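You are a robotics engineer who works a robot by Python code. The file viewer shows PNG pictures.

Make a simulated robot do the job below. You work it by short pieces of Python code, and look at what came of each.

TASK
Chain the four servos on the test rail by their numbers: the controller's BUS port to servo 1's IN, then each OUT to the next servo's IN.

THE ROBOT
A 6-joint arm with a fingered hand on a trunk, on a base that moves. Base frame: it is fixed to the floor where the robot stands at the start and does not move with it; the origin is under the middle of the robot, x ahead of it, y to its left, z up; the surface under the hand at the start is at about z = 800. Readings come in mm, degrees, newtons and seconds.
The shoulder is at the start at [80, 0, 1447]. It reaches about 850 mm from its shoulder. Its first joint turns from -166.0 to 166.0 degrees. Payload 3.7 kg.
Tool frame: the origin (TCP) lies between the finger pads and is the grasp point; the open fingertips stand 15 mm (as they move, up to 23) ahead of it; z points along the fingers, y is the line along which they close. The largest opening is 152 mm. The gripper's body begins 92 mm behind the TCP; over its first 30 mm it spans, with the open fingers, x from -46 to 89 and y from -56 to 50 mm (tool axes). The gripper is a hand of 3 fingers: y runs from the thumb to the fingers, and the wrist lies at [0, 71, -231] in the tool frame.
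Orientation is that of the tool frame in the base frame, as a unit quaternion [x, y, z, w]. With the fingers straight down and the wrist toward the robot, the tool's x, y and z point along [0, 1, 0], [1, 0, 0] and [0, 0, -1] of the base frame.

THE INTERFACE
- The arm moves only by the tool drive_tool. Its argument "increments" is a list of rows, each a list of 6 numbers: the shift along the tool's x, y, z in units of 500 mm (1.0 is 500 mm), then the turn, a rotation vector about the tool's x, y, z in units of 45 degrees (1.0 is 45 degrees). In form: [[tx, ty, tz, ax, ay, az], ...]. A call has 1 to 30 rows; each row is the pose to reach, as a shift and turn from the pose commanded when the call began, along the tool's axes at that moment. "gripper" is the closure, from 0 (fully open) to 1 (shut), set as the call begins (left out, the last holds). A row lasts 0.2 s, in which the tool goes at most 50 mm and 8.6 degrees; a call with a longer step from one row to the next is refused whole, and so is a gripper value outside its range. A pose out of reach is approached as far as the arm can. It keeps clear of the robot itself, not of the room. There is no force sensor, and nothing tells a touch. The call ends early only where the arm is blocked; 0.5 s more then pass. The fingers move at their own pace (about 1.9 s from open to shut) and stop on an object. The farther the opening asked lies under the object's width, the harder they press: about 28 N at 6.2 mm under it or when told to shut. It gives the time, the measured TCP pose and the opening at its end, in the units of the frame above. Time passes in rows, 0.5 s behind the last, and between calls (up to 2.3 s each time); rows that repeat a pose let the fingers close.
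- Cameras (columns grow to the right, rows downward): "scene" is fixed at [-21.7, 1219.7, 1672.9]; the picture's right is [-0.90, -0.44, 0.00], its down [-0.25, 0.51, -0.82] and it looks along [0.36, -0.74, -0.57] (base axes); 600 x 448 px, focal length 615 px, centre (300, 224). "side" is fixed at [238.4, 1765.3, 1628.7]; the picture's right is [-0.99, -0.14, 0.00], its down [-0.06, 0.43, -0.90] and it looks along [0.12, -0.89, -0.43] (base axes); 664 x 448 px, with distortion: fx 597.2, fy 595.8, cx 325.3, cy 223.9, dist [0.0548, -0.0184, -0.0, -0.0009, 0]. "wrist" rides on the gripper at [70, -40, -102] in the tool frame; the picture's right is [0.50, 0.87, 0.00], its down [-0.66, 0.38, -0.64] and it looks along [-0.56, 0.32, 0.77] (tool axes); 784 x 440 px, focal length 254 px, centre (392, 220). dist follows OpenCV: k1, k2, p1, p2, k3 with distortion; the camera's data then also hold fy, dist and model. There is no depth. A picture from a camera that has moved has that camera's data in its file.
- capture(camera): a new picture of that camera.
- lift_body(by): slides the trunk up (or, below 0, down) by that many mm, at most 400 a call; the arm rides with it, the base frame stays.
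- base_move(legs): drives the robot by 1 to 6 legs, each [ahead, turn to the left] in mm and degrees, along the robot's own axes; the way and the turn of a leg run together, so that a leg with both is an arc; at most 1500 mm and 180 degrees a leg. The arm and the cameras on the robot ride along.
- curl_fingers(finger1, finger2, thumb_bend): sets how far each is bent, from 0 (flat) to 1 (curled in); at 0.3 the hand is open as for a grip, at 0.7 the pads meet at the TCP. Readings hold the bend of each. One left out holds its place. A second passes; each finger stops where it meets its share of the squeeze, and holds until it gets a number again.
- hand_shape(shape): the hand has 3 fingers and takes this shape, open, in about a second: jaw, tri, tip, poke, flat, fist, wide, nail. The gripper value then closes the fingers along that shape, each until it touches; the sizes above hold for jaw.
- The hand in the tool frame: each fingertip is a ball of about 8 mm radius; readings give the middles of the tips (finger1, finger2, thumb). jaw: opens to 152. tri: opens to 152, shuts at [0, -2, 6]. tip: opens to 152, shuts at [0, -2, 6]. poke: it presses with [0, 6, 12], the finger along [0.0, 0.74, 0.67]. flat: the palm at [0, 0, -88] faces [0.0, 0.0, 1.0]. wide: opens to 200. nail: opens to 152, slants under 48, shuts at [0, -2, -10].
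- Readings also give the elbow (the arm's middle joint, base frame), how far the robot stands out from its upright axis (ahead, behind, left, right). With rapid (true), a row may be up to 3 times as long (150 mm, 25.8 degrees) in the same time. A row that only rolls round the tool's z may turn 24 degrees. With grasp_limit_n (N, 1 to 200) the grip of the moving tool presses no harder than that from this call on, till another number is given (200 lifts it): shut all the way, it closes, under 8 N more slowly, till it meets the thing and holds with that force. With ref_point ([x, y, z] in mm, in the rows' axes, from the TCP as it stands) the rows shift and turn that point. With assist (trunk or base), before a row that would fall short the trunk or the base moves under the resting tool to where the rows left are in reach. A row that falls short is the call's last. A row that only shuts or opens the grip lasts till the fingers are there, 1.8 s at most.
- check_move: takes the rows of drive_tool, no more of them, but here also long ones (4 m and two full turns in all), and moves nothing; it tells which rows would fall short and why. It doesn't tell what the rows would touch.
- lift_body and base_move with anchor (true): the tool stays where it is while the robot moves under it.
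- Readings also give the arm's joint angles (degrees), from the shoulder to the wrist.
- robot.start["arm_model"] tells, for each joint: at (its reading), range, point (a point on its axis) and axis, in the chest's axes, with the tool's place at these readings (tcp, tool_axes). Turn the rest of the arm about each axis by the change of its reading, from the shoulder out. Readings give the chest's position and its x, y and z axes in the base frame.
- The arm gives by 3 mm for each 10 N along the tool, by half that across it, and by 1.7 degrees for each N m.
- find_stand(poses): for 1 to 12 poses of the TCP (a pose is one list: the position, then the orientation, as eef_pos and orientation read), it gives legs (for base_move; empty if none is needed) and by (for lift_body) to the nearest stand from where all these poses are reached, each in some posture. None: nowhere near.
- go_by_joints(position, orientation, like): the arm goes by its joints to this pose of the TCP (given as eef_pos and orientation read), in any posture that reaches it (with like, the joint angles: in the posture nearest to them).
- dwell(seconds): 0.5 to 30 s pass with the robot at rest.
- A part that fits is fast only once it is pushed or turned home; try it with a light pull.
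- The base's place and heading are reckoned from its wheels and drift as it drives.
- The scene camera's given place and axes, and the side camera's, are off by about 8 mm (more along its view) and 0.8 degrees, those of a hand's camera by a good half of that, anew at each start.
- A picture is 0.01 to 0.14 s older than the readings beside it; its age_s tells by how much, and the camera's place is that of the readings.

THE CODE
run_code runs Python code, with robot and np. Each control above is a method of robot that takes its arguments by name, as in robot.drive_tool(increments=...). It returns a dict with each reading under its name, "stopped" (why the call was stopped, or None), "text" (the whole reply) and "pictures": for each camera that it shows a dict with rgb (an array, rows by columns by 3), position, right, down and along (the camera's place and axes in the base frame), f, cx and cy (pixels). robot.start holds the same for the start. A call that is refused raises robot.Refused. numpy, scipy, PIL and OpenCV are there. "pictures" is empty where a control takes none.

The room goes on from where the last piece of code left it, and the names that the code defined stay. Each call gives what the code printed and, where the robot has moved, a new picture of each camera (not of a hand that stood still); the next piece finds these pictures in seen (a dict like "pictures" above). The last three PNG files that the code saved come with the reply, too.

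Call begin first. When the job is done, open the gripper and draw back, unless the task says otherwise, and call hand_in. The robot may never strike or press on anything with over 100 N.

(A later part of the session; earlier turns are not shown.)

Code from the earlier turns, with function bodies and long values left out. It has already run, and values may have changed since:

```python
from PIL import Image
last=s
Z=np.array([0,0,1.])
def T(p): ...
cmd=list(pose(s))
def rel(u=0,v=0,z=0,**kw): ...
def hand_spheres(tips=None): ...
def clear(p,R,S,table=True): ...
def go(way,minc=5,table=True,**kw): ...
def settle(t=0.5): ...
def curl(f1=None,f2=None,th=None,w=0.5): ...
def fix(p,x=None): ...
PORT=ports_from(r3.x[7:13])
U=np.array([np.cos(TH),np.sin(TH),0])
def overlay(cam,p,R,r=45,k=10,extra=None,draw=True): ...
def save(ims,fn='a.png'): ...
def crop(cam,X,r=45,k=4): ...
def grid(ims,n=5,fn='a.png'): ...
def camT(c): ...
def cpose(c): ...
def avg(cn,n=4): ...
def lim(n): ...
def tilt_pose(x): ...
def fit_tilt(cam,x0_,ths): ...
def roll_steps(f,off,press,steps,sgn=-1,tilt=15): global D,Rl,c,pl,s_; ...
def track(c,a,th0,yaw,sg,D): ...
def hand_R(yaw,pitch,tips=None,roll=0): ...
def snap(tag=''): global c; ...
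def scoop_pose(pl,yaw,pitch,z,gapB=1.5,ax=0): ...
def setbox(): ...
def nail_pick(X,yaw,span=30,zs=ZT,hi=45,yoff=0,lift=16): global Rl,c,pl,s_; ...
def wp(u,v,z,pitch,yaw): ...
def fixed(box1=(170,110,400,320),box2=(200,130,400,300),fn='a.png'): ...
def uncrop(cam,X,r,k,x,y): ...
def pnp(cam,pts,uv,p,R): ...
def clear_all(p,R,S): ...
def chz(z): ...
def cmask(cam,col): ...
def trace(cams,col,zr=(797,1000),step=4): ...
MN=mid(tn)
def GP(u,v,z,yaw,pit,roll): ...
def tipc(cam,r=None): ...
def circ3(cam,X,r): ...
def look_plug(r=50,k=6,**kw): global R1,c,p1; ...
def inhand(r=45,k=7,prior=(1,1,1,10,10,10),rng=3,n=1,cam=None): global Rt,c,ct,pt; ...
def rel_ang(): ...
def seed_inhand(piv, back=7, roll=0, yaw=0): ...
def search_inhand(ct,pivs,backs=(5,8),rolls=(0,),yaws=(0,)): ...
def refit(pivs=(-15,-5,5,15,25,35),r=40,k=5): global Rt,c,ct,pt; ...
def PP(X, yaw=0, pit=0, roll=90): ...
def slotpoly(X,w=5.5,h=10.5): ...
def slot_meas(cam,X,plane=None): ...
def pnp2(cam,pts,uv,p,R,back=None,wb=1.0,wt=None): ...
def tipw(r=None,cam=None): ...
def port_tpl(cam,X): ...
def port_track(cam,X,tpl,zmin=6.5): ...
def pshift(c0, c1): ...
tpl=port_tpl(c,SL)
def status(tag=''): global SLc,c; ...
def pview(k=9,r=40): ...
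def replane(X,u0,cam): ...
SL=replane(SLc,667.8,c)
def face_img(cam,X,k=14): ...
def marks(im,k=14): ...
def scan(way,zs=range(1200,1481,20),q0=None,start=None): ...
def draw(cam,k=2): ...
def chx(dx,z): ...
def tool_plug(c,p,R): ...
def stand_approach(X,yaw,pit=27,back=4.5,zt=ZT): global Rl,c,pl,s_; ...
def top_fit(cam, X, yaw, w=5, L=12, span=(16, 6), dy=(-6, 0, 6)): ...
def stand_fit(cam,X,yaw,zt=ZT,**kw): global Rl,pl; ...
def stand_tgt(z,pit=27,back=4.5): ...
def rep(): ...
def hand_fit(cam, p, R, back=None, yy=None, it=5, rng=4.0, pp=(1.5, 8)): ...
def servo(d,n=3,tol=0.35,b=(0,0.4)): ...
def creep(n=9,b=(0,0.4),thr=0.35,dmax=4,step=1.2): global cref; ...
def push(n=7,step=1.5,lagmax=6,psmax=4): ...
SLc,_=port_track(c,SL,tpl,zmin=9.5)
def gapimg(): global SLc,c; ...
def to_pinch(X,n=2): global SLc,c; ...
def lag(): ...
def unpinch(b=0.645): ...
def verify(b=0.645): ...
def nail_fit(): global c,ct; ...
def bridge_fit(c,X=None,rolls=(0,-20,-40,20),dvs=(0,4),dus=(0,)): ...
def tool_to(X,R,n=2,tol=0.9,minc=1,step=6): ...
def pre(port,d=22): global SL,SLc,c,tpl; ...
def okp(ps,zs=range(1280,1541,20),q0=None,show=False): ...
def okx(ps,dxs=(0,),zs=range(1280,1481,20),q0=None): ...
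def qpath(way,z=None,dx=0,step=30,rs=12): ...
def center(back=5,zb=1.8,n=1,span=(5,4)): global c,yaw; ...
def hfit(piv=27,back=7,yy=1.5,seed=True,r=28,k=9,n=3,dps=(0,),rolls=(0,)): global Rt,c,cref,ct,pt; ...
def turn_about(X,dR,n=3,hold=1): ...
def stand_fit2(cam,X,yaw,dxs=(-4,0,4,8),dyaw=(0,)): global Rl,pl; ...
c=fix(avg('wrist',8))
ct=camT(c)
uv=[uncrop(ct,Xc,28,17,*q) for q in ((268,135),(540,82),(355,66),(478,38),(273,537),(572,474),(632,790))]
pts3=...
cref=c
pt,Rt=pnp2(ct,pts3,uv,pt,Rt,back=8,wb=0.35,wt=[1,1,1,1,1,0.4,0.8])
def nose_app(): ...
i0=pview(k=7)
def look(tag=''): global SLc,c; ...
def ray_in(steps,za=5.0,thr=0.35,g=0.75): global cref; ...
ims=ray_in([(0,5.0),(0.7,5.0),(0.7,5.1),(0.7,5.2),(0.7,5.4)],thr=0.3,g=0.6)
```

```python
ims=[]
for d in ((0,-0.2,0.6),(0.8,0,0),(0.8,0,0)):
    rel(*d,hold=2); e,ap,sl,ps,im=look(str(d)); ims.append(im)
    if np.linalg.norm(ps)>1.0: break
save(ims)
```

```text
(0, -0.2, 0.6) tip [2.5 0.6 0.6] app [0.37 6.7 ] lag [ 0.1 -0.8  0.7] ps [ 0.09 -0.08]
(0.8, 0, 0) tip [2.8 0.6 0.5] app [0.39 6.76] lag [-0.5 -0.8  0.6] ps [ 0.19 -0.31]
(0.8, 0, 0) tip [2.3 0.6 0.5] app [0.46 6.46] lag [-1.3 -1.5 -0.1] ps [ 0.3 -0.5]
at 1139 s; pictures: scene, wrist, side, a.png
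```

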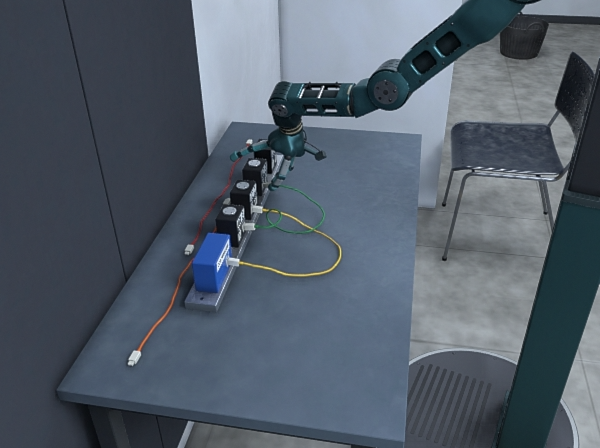

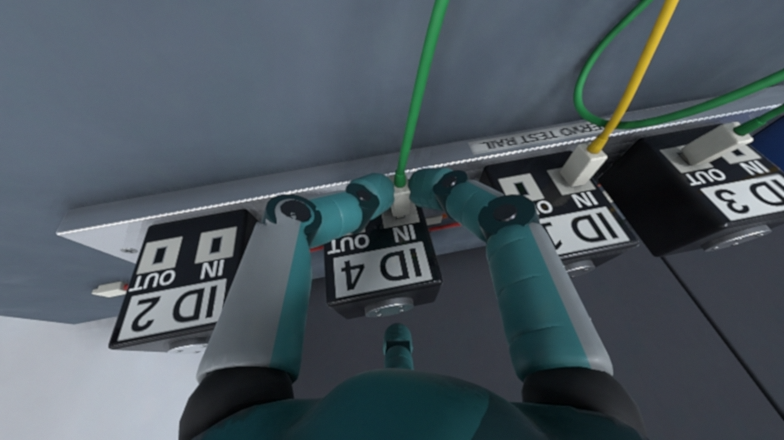

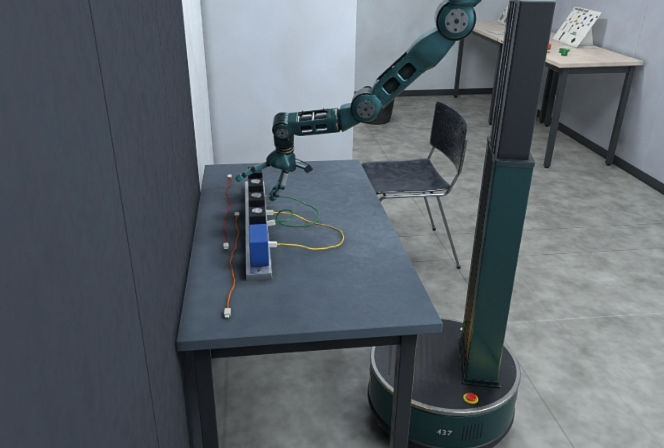

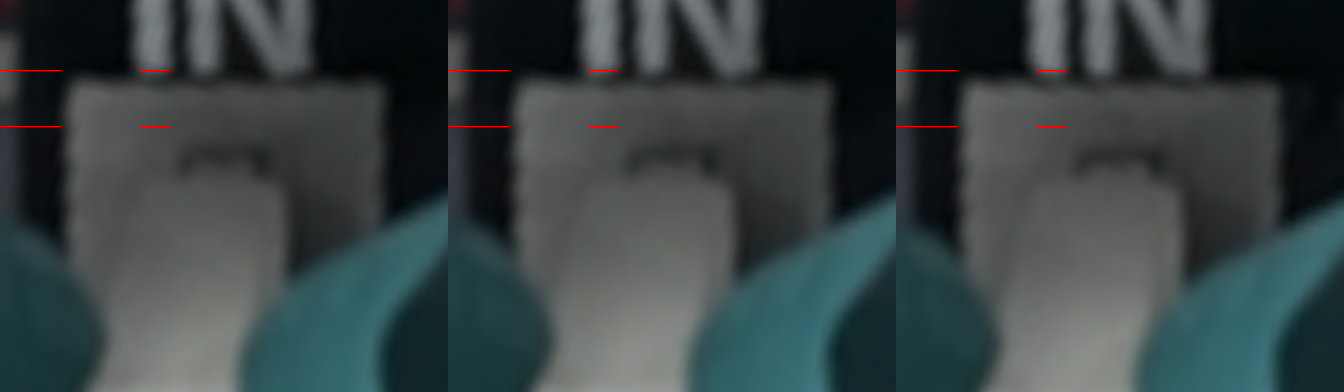

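```python
ims=[]; rel(0,-0.3,-0.4,hold=1)
for i in range(4):
    rel(1.0,0,0,hold=2); e,ap,sl,ps,im=look(f'push {i}'); ims.append(im)
    if np.linalg.norm(ps)>1.6 or (lag()[0]+T(cpose(c)[0]-cmd[0])[0])/2<-4.2: break
save(ims); print(last['fingertips'],last['opening']); Image.fromarray(pview(r=34,k=10)).save('b.png')
```

```text
push 0 tip [2.4 0.7 0.9] app [0.49 6.9 ] lag [-2.1 -1.2  0.7] ps [ 0.26 -0.57]
push 1 tip [2.9 1.  0.7] app [0.78 6.96] lag [-2.7 -0.9  0.9] ps [ 0.37 -0.89]
push 2 tip [ 2.9 -0.1  1.7] app [-0.32  8.04] lag [-3.3 -0.9  2. ] ps [ 0.77 -1.29]
push 3 tip [6.1 0.5 0.9] app [-0.02  9.  ] lag [-0.8 -1.1  1.5] ps [ 1.87 -3.95]
[[12.5, 7.8, 7.8], [-98.5, 56.3, -11.3], [-0.5, -10.8, 5.7]] 7.4
at 1144 s; pictures: scene, wrist, side, a.png, b.png
```

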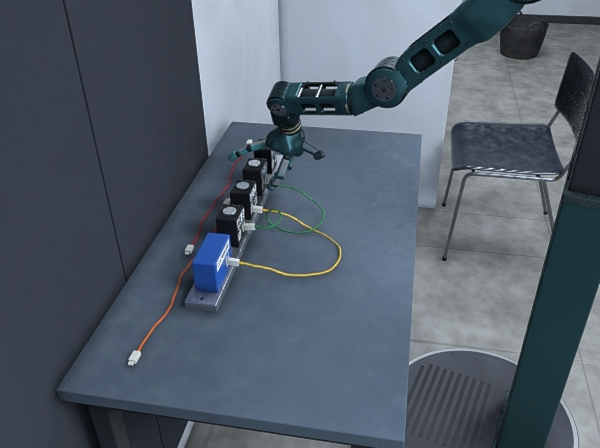

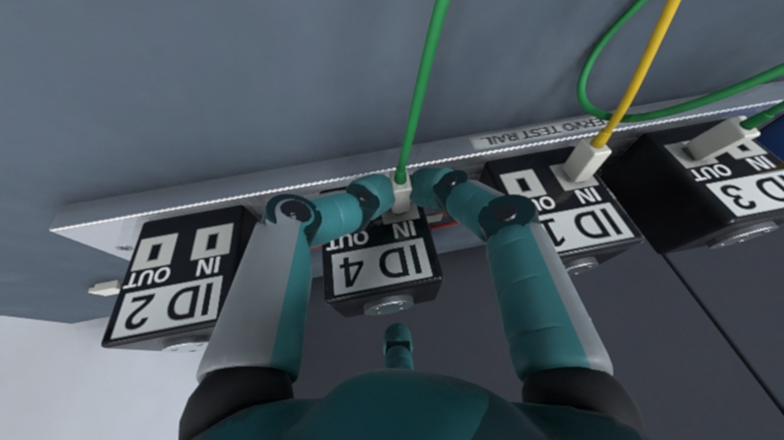

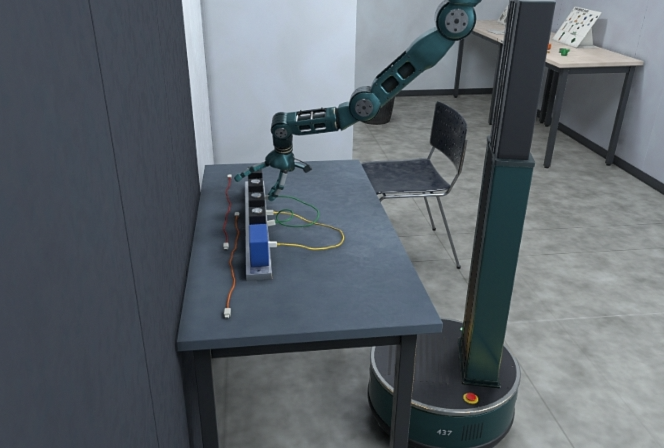

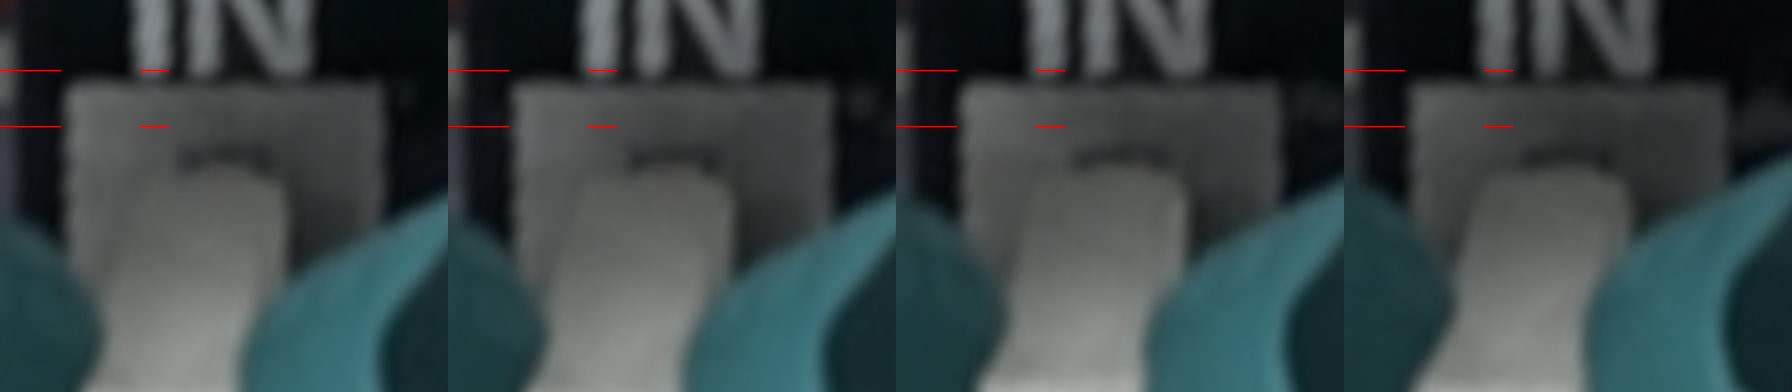

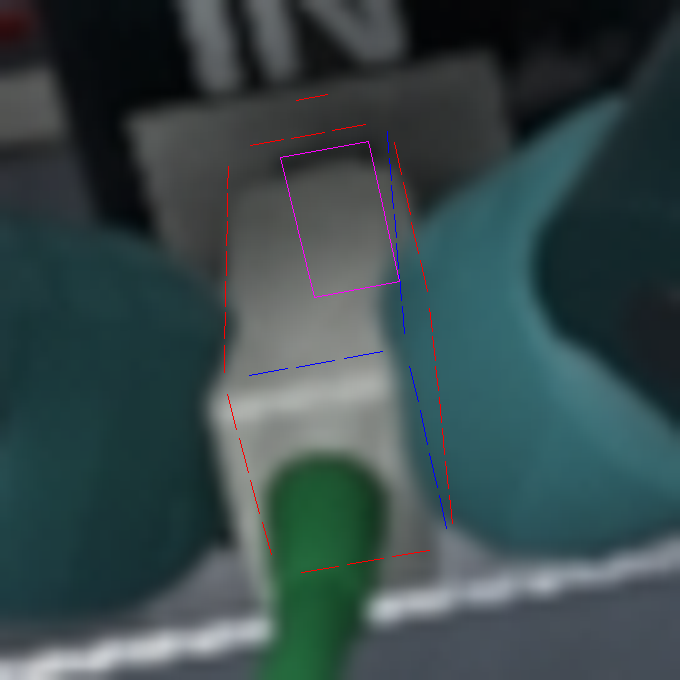

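```python
rel(0,-0.4,-1.2,hold=2); e,ap,sl,ps,i0=look('dn'); cref=c
lim(15); curl(0.78,None,0.686); e,ap,sl,ps,i1=look('firm'); print(last['opening']); save([i0,i1]); Image.fromarray(pview(r=34,k=10)).save('b.png')
```

```text
dn tip [ 6.8  0.8 -1.1] app [0.22 7.32] lag [-0.8 -0.5  0.4] ps [ 1.84 -4.34]
bend [0.67, 0.05, 0.7] tips [[11.5, 6.1, 7.7], [-98.5, 56.3, -11.3], [-0.4, -11.2, 7.4]]
firm tip [ 7.2 -0.1 -1.2] app [-0.67  7.52] lag [-0.9 -0.5  0.6] ps [-2.84 -2.6 ]
6.5
at 1147 s; pictures: scene, wrist, side, a.png, b.png
```

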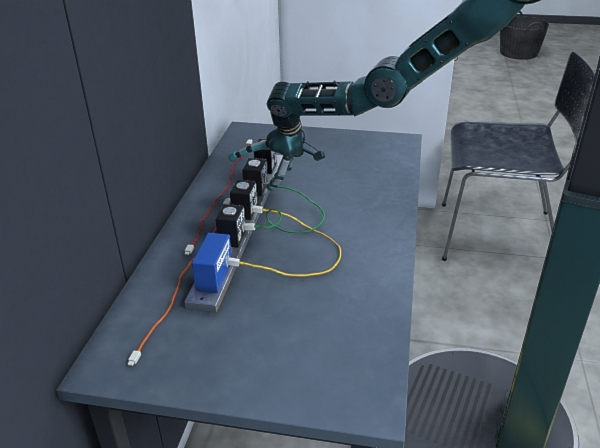

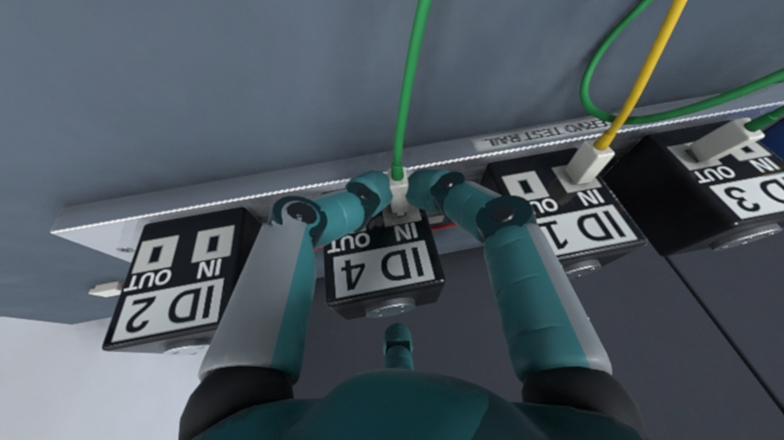

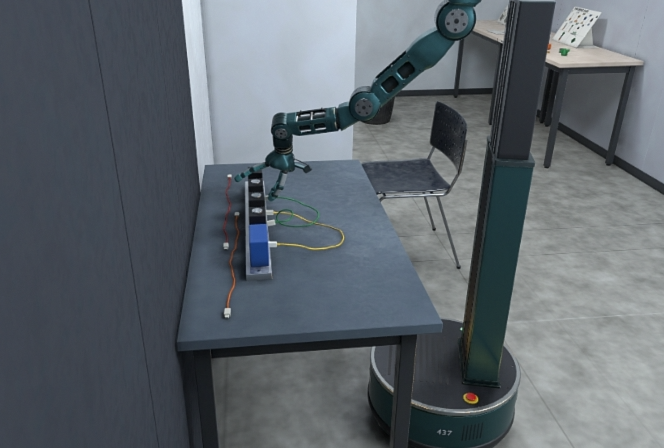

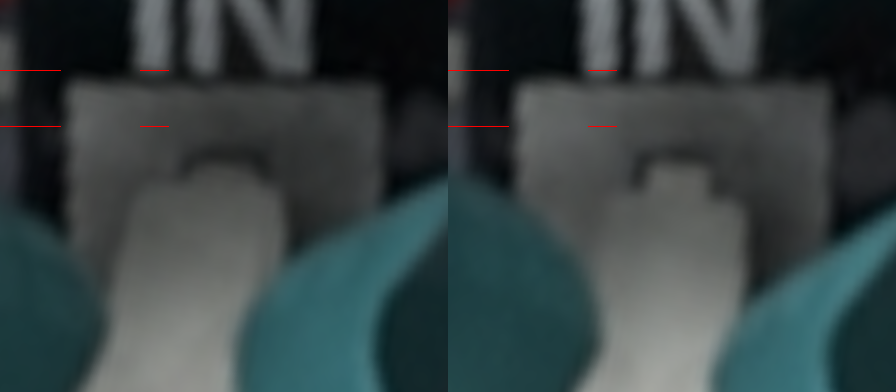

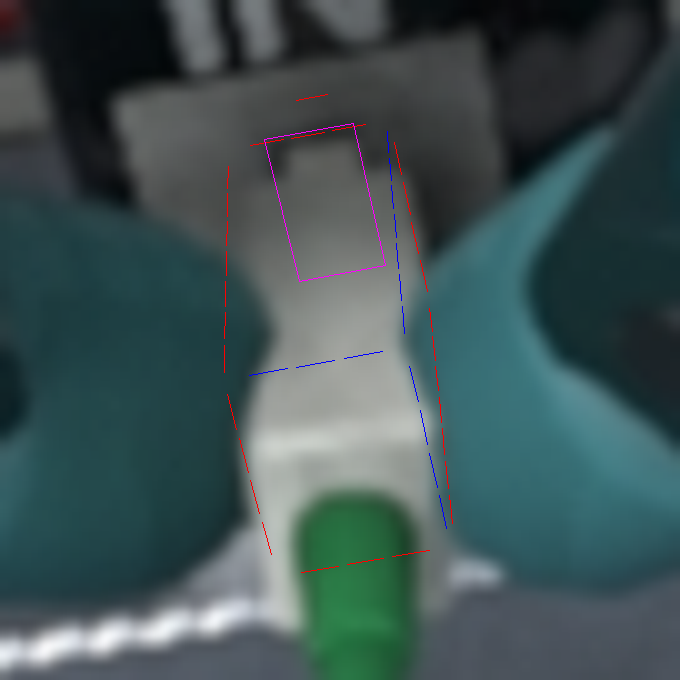

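```python
cref=c; ims=[]
for d in ((0.3,0.2,0.7),(1.0,0,0.3),(1.0,0,0)):
    rel(*d,hold=2); e,ap,sl,ps,im=look(str(d)); ims.append(im)
    if np.linalg.norm(ps)>1.2: break
save(ims); print(last['opening']); Image.fromarray(pview(r=34,k=10)).save('b.png')
```

```text
(0.3, 0.2, 0.7) tip [6.1 0.7 0.4] app [0.15 8.44] lag [-1.7 -0.6  0.8] ps [-0.09  0.  ]
(1.0, 0, 0.3) tip [6.2 0.7 0.3] app [0.14 8.48] lag [-2.6 -0.6  0.6] ps [-0.03 -0.07]
(1.0, 0, 0) tip [6.3 0.8 0.7] app [0.29 8.89] lag [-3.5 -1.   0.8] ps [ 0.15 -0.14]
6.5
at 1150 s; pictures: scene, wrist, side, a.png, b.png
```

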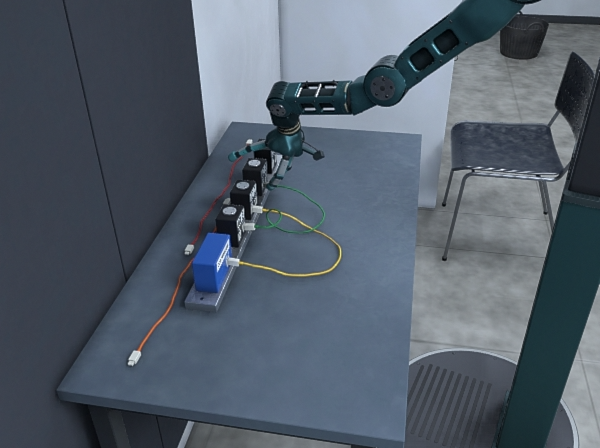

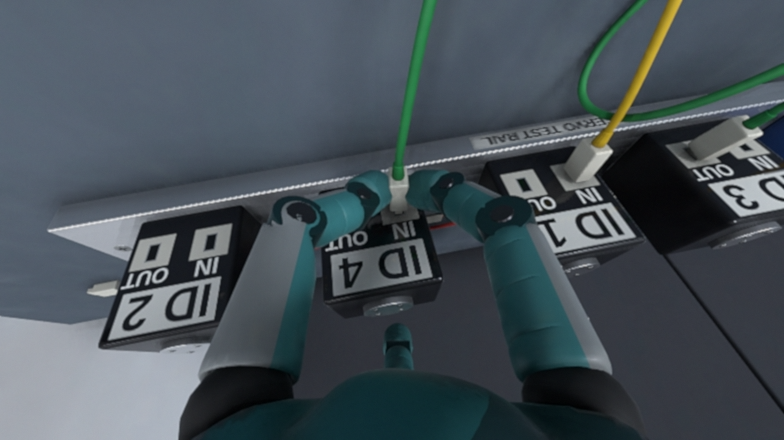

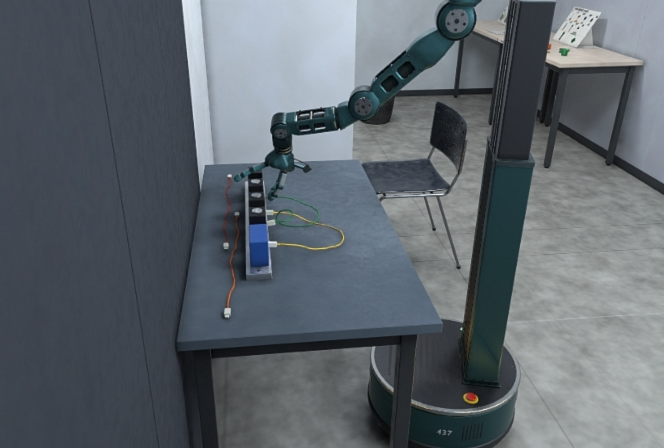

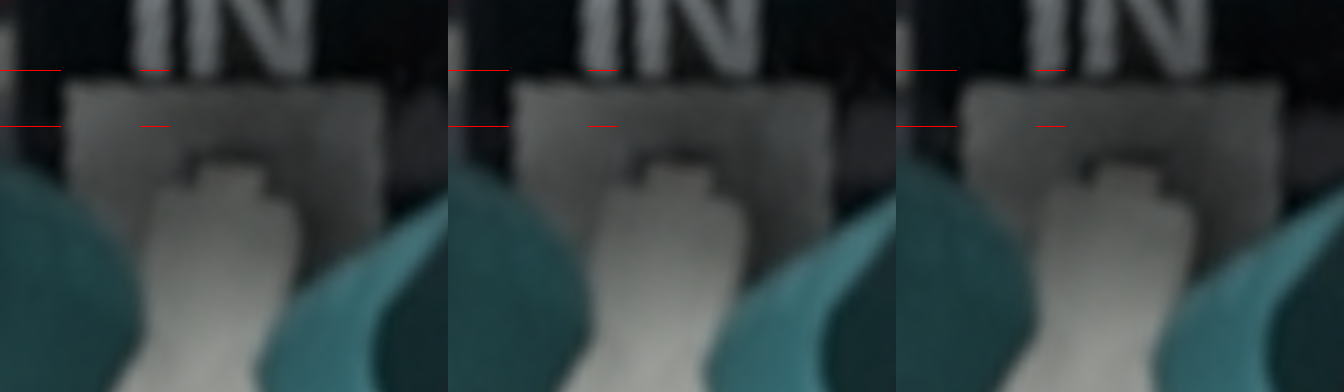

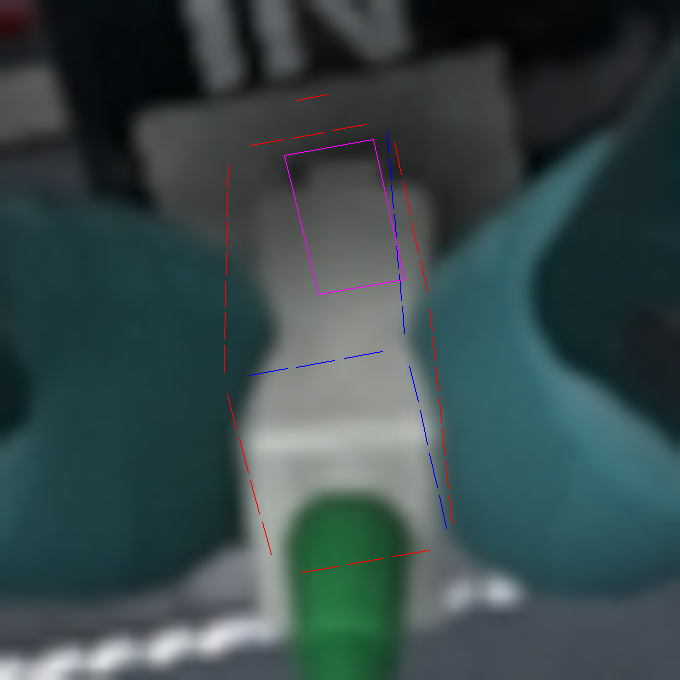

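```python
rel(-14,0,0,step=4,hold=1); go([GP(620,-168,852,-3,21,6),GP(560,-168,850,0,22,0),GP(535,-168,842,0,22,0)],minc=4,step=10); settle()
im=hfit(piv=17,back=2.5,yy=4.5,dps=(-4,0,4),rolls=(0,),n=4,r=32); save([im]); print(last['opening'])
c=fix(avg('wrist',8)); ct=camT(c); Xc=MN.copy(); im=crop(ct,Xc,r=30,k=16).astype(float); im=np.clip((im-25)*1.7,0,255).astype(np.uint8); Image.fromarray(im).save('b.png')
```

```text
12.8 [ 5.6 -1.8 13. ] [ 2.1  2.7 89.1] {'n': {'s': 6, 'f': 4, 'n': 3, 'r': 5}, 'rms': 0.36}
   13.5 [ 5.3 -2.3 13.1] [ 2.4  2.4 84.1] {'n': {'s': 6, 'f': 2, 'n': 3, 'r': 5}, 'rms': 0.18}
   13.6 [ 5.3 -2.2 13.1] [ 1.9  2.4 84.2] {'n': {'s': 6, 'f': 2, 'n': 3, 'r': 5}, 'rms': 0.17}
   13.8 [ 5.4 -2.2 13.1] [ 1.8  2.4 84.2] {'n': {'s': 6, 'f': 2, 'n': 3, 'r': 5}, 'rms': 0.16}
hfit [ 5.4 -2.2 13.1] [ 1.8  2.4 84.2] {'n': {'s': 6, 'f': 2, 'n': 3, 'r': 5}, 'rms': 0.16} tips [[-2.6, 5.7, -9.9], [-2.4, 3.7, 12.3]]
6.5
at 1155 s; pictures: scene, wrist, side, a.png, b.png
```

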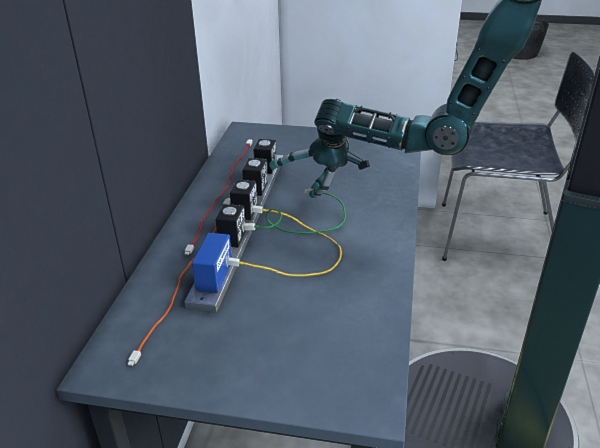

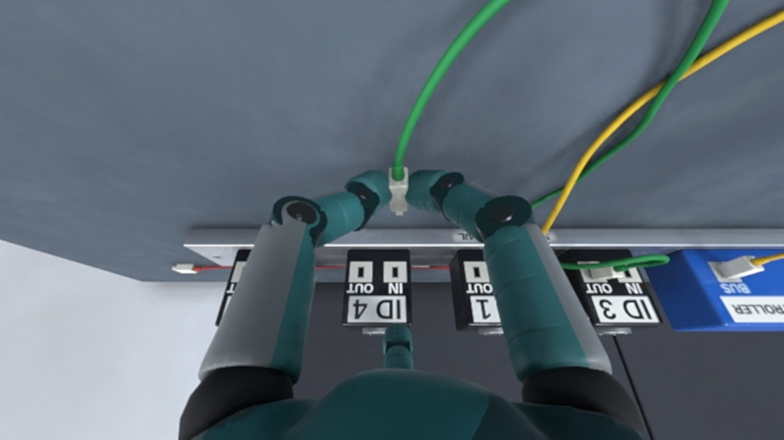

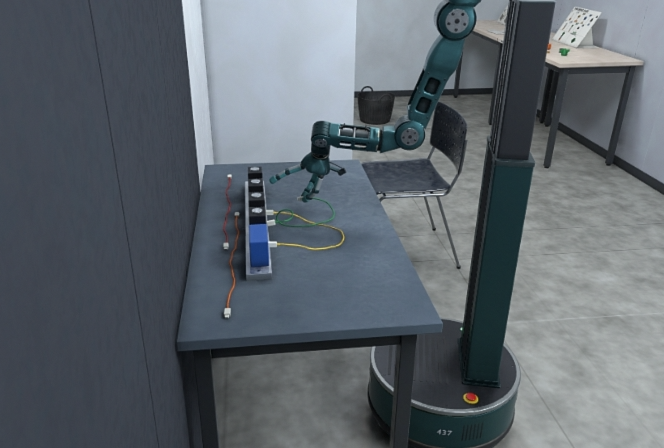

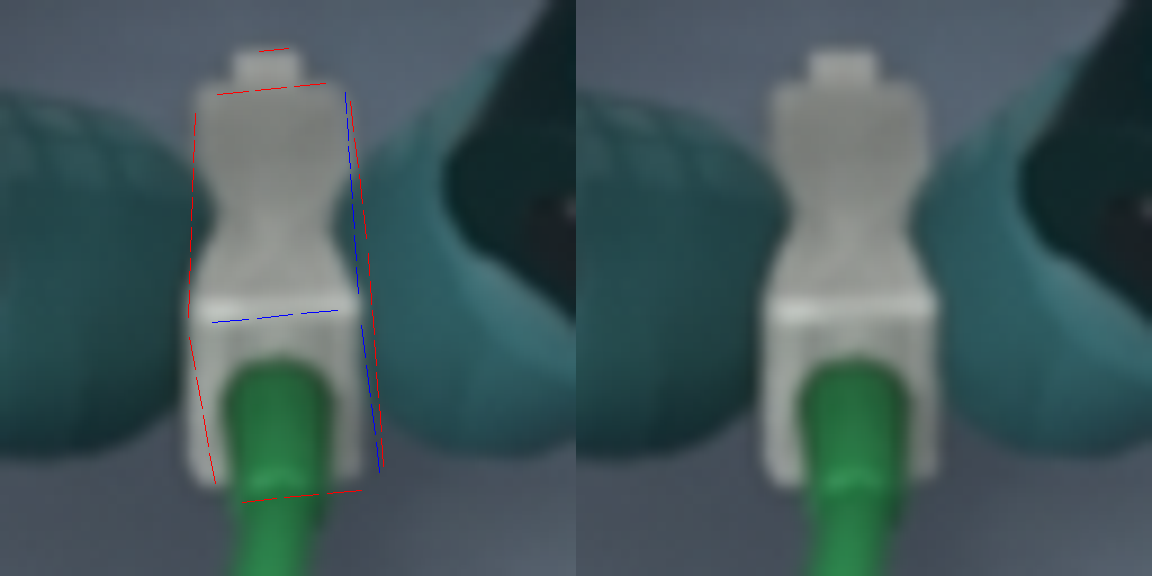

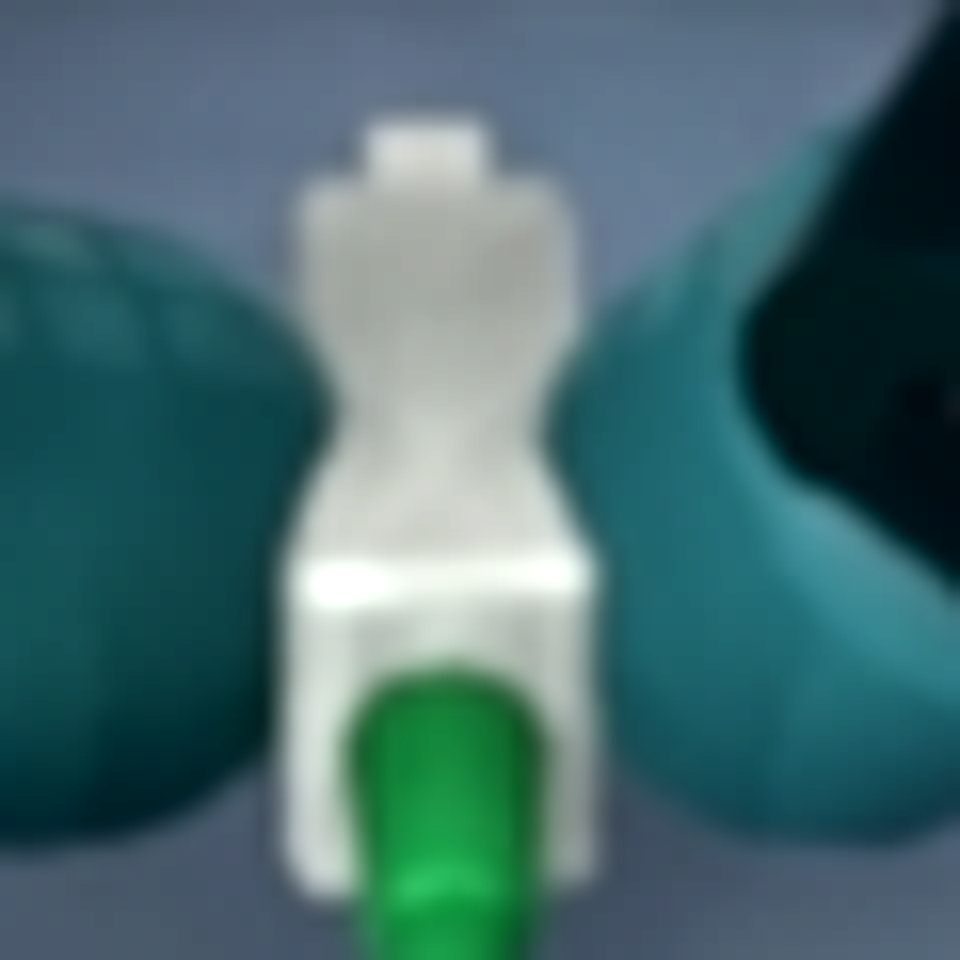

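```python
uv=[uncrop(ct,Xc,30,16,*q) for q in ((295,184),(568,176),(365,120),(490,116),(282,583),(600,572),(290,900),(598,884))]
pts4=[(11.7,6.85,-4.85),(11.7,6.85,4.85),(19.8,4.8,-2.35),(19.8,4.8,2.35),(-11.8,6.8,-4.95),(-11.8,6.8,4.95),(-11.8,-6.8,-4.9),(-11.8,-6.8,4.9)]
for bk,wb in ((None,1),(3,0.4)):
    a,B=pnp2(ct,pts4,uv,pt,Rt,back=bk,wb=wb); pt,Rt=a,B; print(pt,rel_ang(),((np.array(last['fingertips'])[[0,2]]-pt)@Rt).round(1))
cref=c; Image.fromarray(overlay(ct,pt,Rt,r=30,k=13)).save('a.png')
S=hand_spheres()
for d,dz in ((80,12),(60,10),(38,7),(22,0),(10,0),(0,0),(-8,0)):
    p,R=PP(PORT['4in']-d*U+dz*Z); print(d,clear(p,R,S,True))
```

```text
res [-0.2  0.   0.4 -0.1 -0.2  0.2  0.1  0.1 -0.2  0.3  0.3  0.1 -0.6 -0.1  0.4 -0.6]
[ 4.74 -0.89 14.03] [ 2.2  1.9 90.1] [[-4.   5.1 -9.6]
 [-4.   5.4 12.6]]
res [-0.2  0.1  0.4 -0.1 -0.1  0.2  0.1  0.1 -0.1  0.4  0.2  0.2 -0.6 -0.3  0.3 -0.8 -0.2]
[ 5.21 -1.19 13.2 ] [ 2.2  1.6 90.1] [[-3.2  4.5 -9.6]
 [-3.2  4.8 12.6]]
80 (16.299446473314273, 'h4')
60 (12.342546889581286, 'h4')
38 (9.903443166861194, 'h4')
22 (9.471829836860017, 'h4')
10 (13.84536245139395, 'h4')
0 (15.191531534517594, 's4')
-8 (7.191531534517594, 's4')
at 1155 s; pictures: a.png
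```

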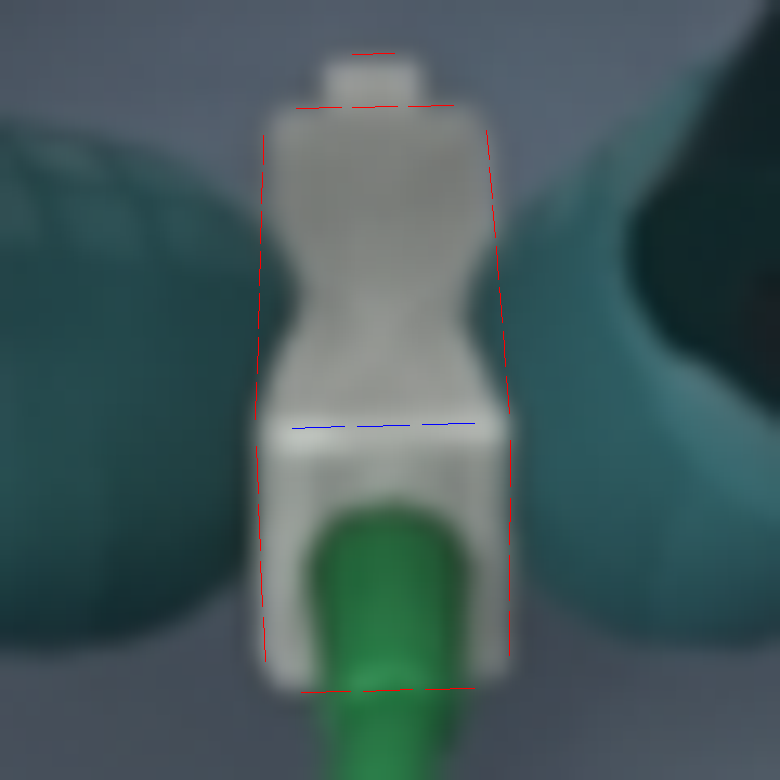

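```python
go([PP(PORT['4in']-80*U+12*Z)],minc=4,step=12); pre('4in'); print('pshift',pshift(cref,c))
servo(10,1); servo(5,1,b=(0,1.2))
ims=ray_in([(0.8,4.6),(1,5.0),(1,5.0),(1,5.0),(0.8,5.1),(0.7,5.2),(0.7,5.3)],thr=0.3,g=0.65); grid(ims,4)
```

```text
slot [ 667.81 -168.25  844.85] tip [ 643.1  -170.29  844.38] [-6.4, 29.6, 0.0, 56.7, -34.2, -85.2, -57.9]
pshift [-0.03 -0.18]
servo 10 tip-slot [-24.7   -2.04  -0.47] q 0.06 slot [ 667.8 -168.3  844.8] lag [-1.4 -2.4 -0.7] pshift [-0.03 -0.19]
servo 5 tip-slot [-9.05 -0.71  0.65] q 0.13 slot [ 667.8 -168.5  845.7] lag [-0.5 -3.1  0.6] pshift [-0.01 -0.16]
start tip [-5.1  0.1  1.8] app [0.1  3.46] lag [-0.1 -2.2  0.6] ps [0.08 0.1 ]
du 0.8 tip [-3.2  0.3  1.1] app [0.27 3.91] lag [ 0.  -2.3  0.8] ps [ 0.01 -0.24]
du 1 tip [-3.2  0.6  2.5] app [0.56 5.27] lag [-1.  -1.5  1.5] ps [-0.08  0.42]
at 1162 s; pictures: scene, wrist, side, a.png
```

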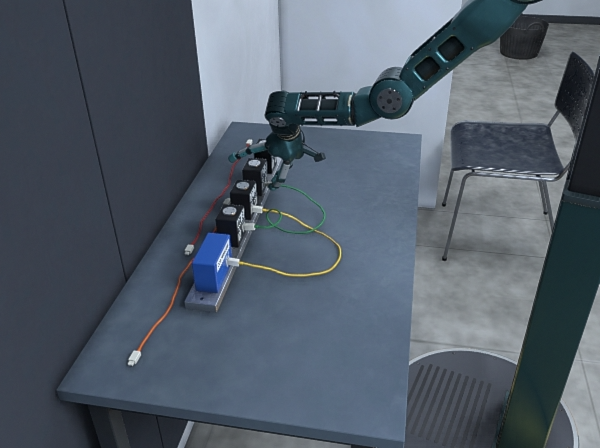

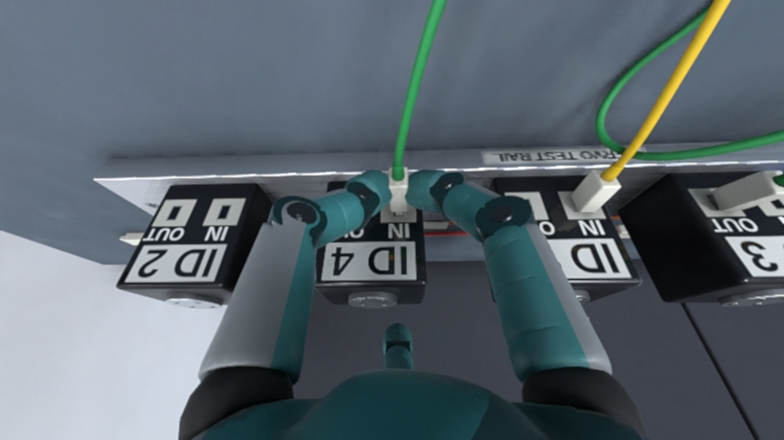

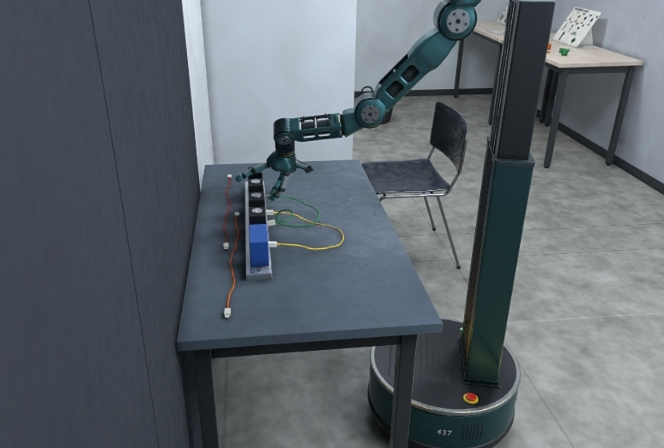

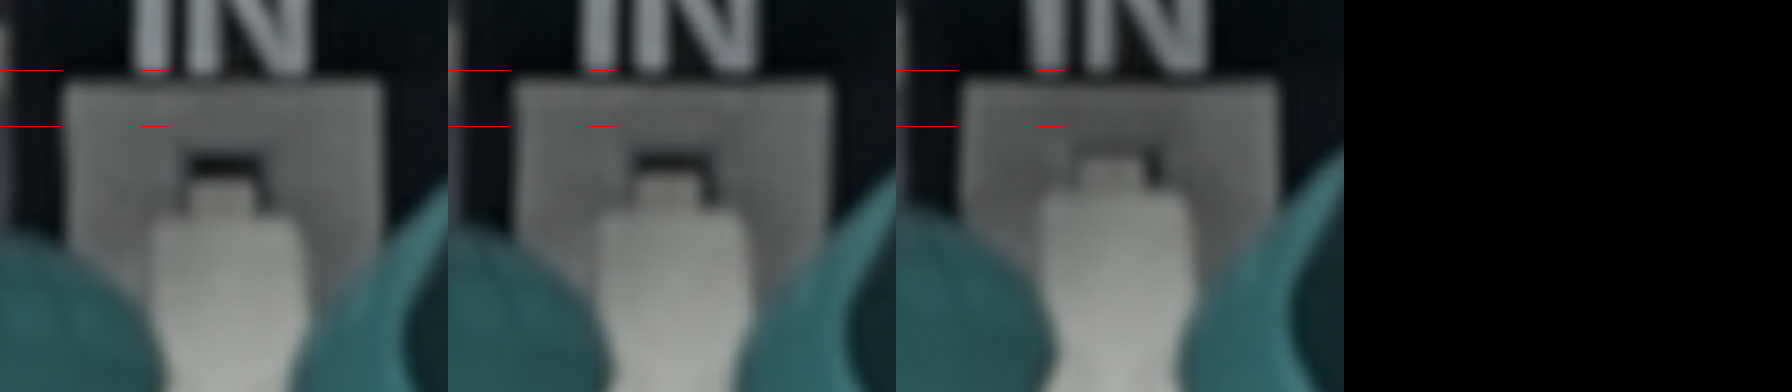

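```python
ims=ray_in([(1,5.1),(0.8,5.1),(0.8,5.1),(0.7,5.2),(0.7,5.3)],thr=0.55,g=0.6); grid(ims,3)
```

```text
start tip [-3.2  0.6  2.5] app [0.57 5.26] lag [-1.  -1.5  1.5] ps [-0.08  0.42]
du 1 tip [-1.5 -0.3  1.3] app [-0.34  5.12] lag [ 0.1 -1.3  0.8] ps [-0.01  0.01]
du 0.8 tip [-0.   1.4  0.7] app [1.42 5.33] lag [ 0.9 -1.1  0.9] ps [-0.01 -0.05]
du 0.8 tip [-0.5  0.2  0.9] app [0.17 5.32] lag [-0.5 -1.3  0.7] ps [ 0.06 -0.09]
du 0.7 tip [0.1 0.3 0. ] app [0.3  4.78] lag [-0.4 -0.6  0.6] ps [ 0.09 -0.12]
du 0.7 tip [0.6 0.4 0. ] app [0.38 5.1 ] lag [-0.6 -0.2  0.7] ps [ 0.1  -0.42]
at 1166 s; pictures: scene, wrist, side, a.png
```

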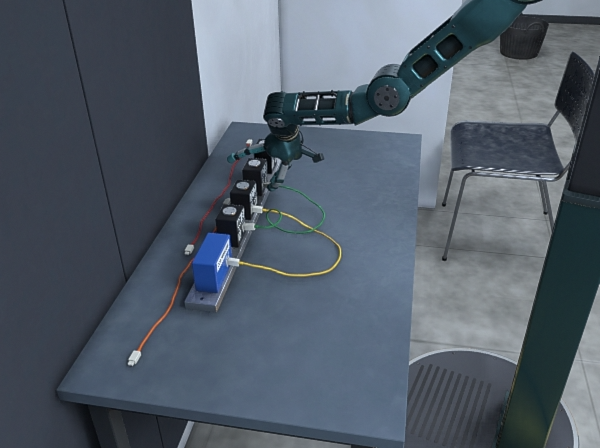

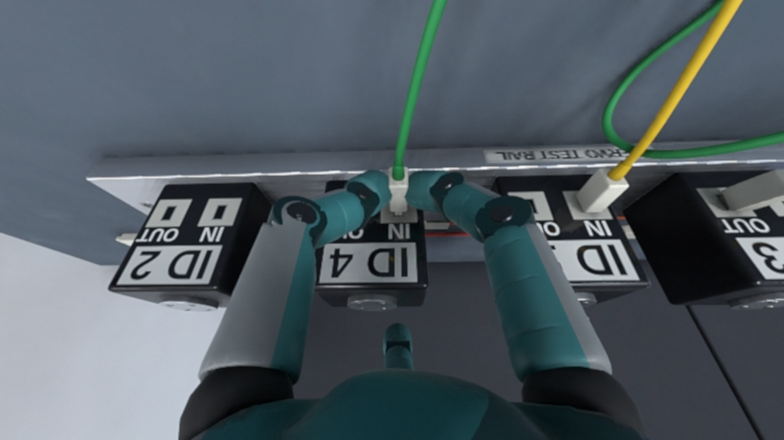

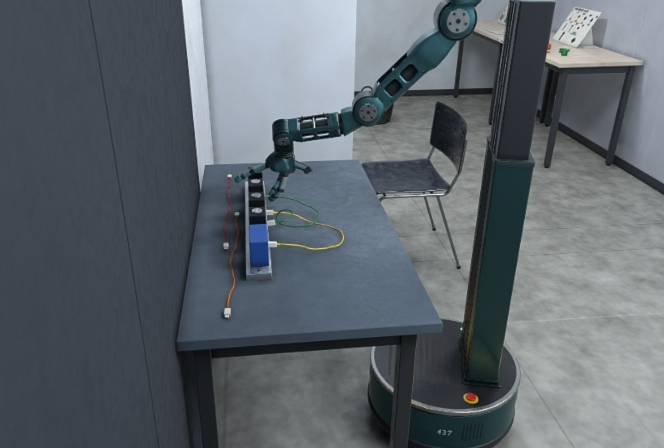

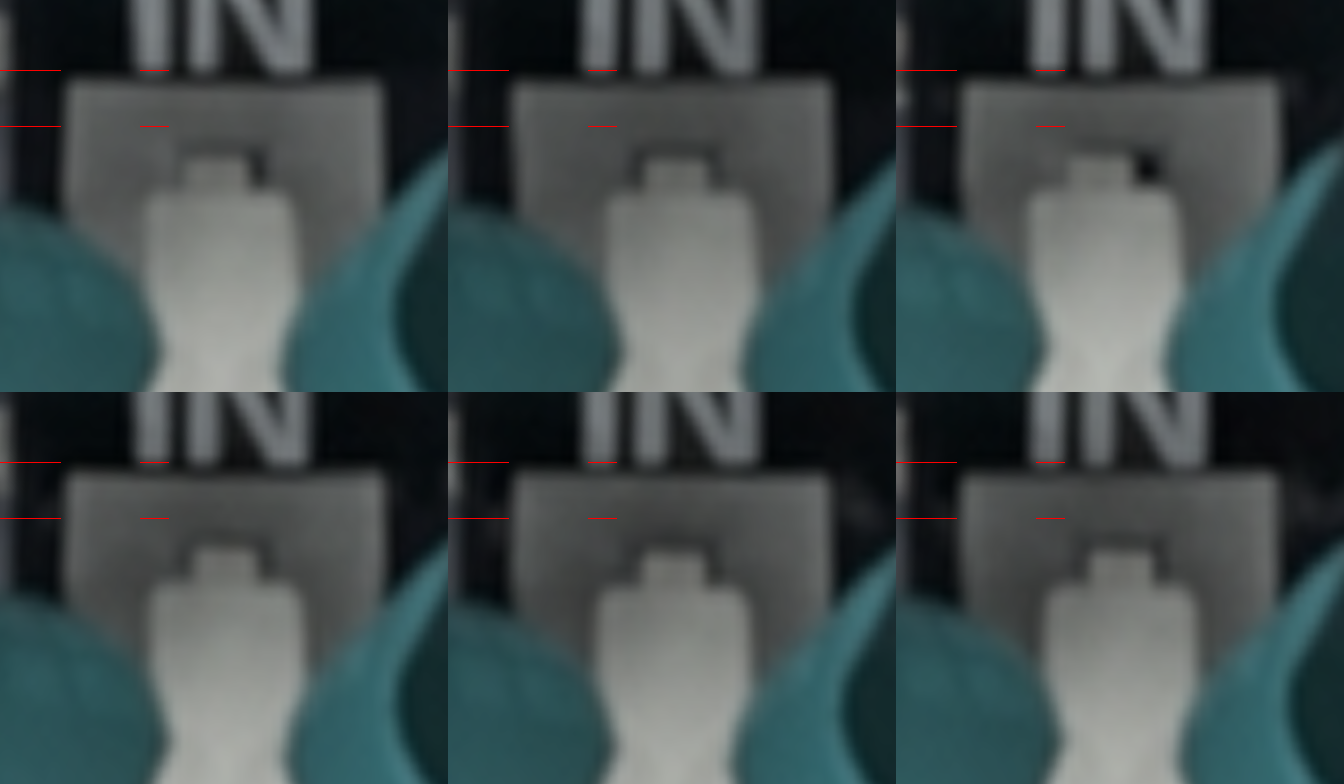

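```python
ims=[]
for d in ((0.3,-0.4,0.3),(0.8,0,0),(0.8,0,0)):
    rel(*d,hold=2); e,ap,sl,ps,im=look(str(d)); ims.append(im)
    if np.linalg.norm(ps)>1.2: break
save(ims)
```

```text
(0.3, -0.4, 0.3) tip [ 0.4 -0.2  1.5] app [-0.15  6.42] lag [-0.8  0.1  2. ] ps [-0.01 -0.01]
(0.8, 0, 0) tip [ 1.  -0.8  1.5] app [-0.76  6.76] lag [-1.2 -0.8  1.9] ps [-0.26  0.19]
(0.8, 0, 0) tip [ 2.5 -0.6 -0.1] app [-0.51  6.03] lag [-0.6 -0.9  0.9] ps [-0.22 -0.38]
at 1168 s; pictures: scene, wrist, side, a.png
```

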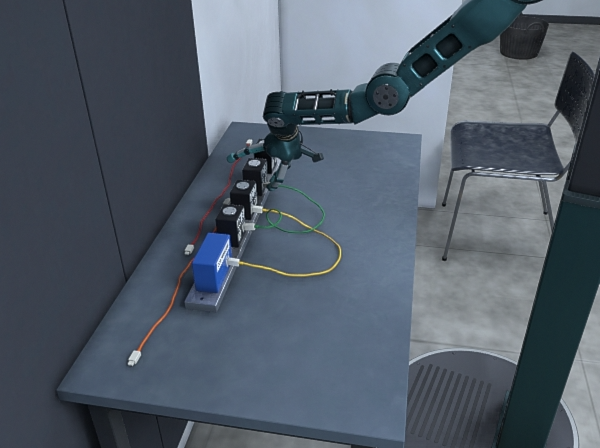

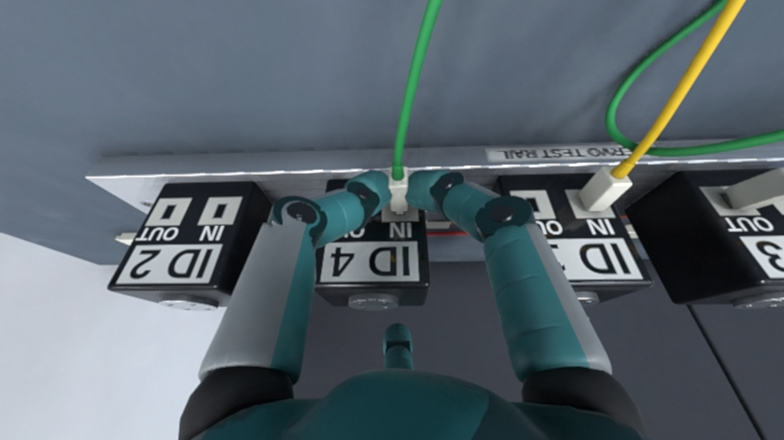

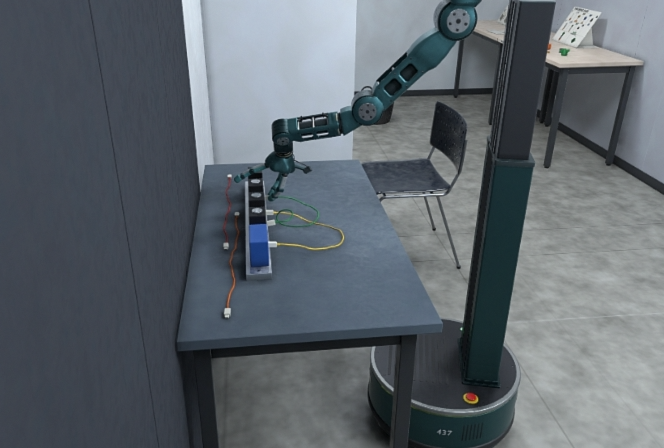

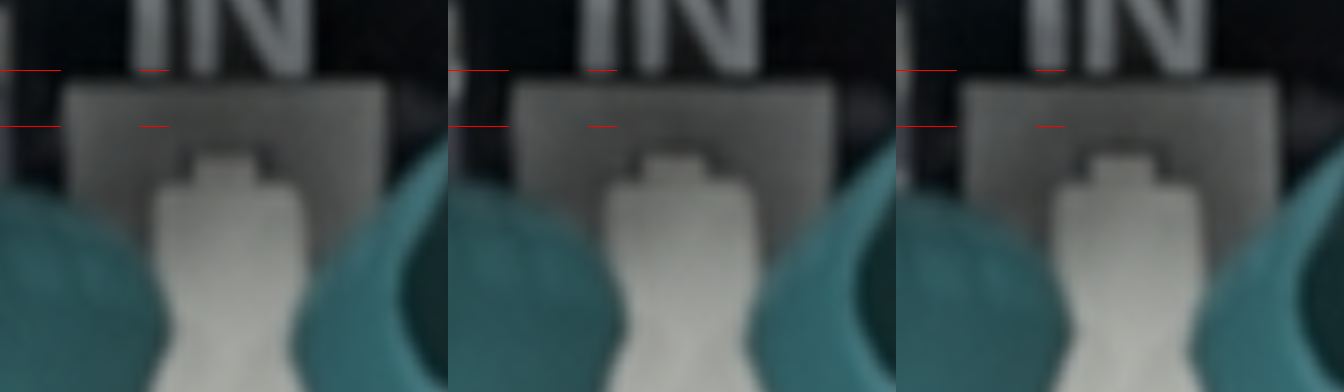

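```python
def push2(n=8,step=1.0,lagmax=6.5,psmax=2.0,gz=0.3,zt=0.2):
    ims=[]; e=np.array([0,0,zt])
    for i in range(n):
        rel(step,-np.clip(e[1],-1,1)*gz,-np.clip(e[2]-zt,-1,1)*gz,hold=2); e,ap,sl,ps,im=look(f'push {i}'); ims.append(im)
        if np.linalg.norm(ps)>psmax or (lag()[0]+T(cpose(c)[0]-cmd[0])[0])/2<-lagmax: break
    print(last['opening']); return ims
ims=push2(8); grid(ims,4)
```

```text
push 0 tip [ 3.1 -1.  -0.1] app [-0.99  6.42] lag [-1.7 -1.   0.9] ps [-0.4  -0.19]
push 1 tip [ 3.5 -1.1 -0.6] app [-1.04  6.14] lag [-1.7 -1.7  0.8] ps [-0.39 -0.76]
push 2 tip [ 2.1 -0.7  0.3] app [-0.66  6.26] lag [-3.2 -2.2  0.3] ps [-0.3  -0.49]
push 3 tip [ 4.4 -0.2  0.7] app [-0.11  8.02] lag [-2.6 -1.1  1.2] ps [-0.08 -0.1 ]
push 4 tip [ 4.8 -0.4  0.8] app [-0.35  8.4 ] lag [-2.9 -2.1  2.6] ps [-0.22 -0.42]
push 5 tip [ 5.2 -0.1  0.6] app [-0.03  8.41] lag [-3.5 -1.9  2.6] ps [-0.04 -0.72]
push 6 tip [11.7  0.8  0.1] app [ 0.94 11.77] lag [ 0.9 -0.3  1.8] ps [-4.77  0.29]
6.5
at 1175 s; pictures: scene, wrist, side, a.png
```

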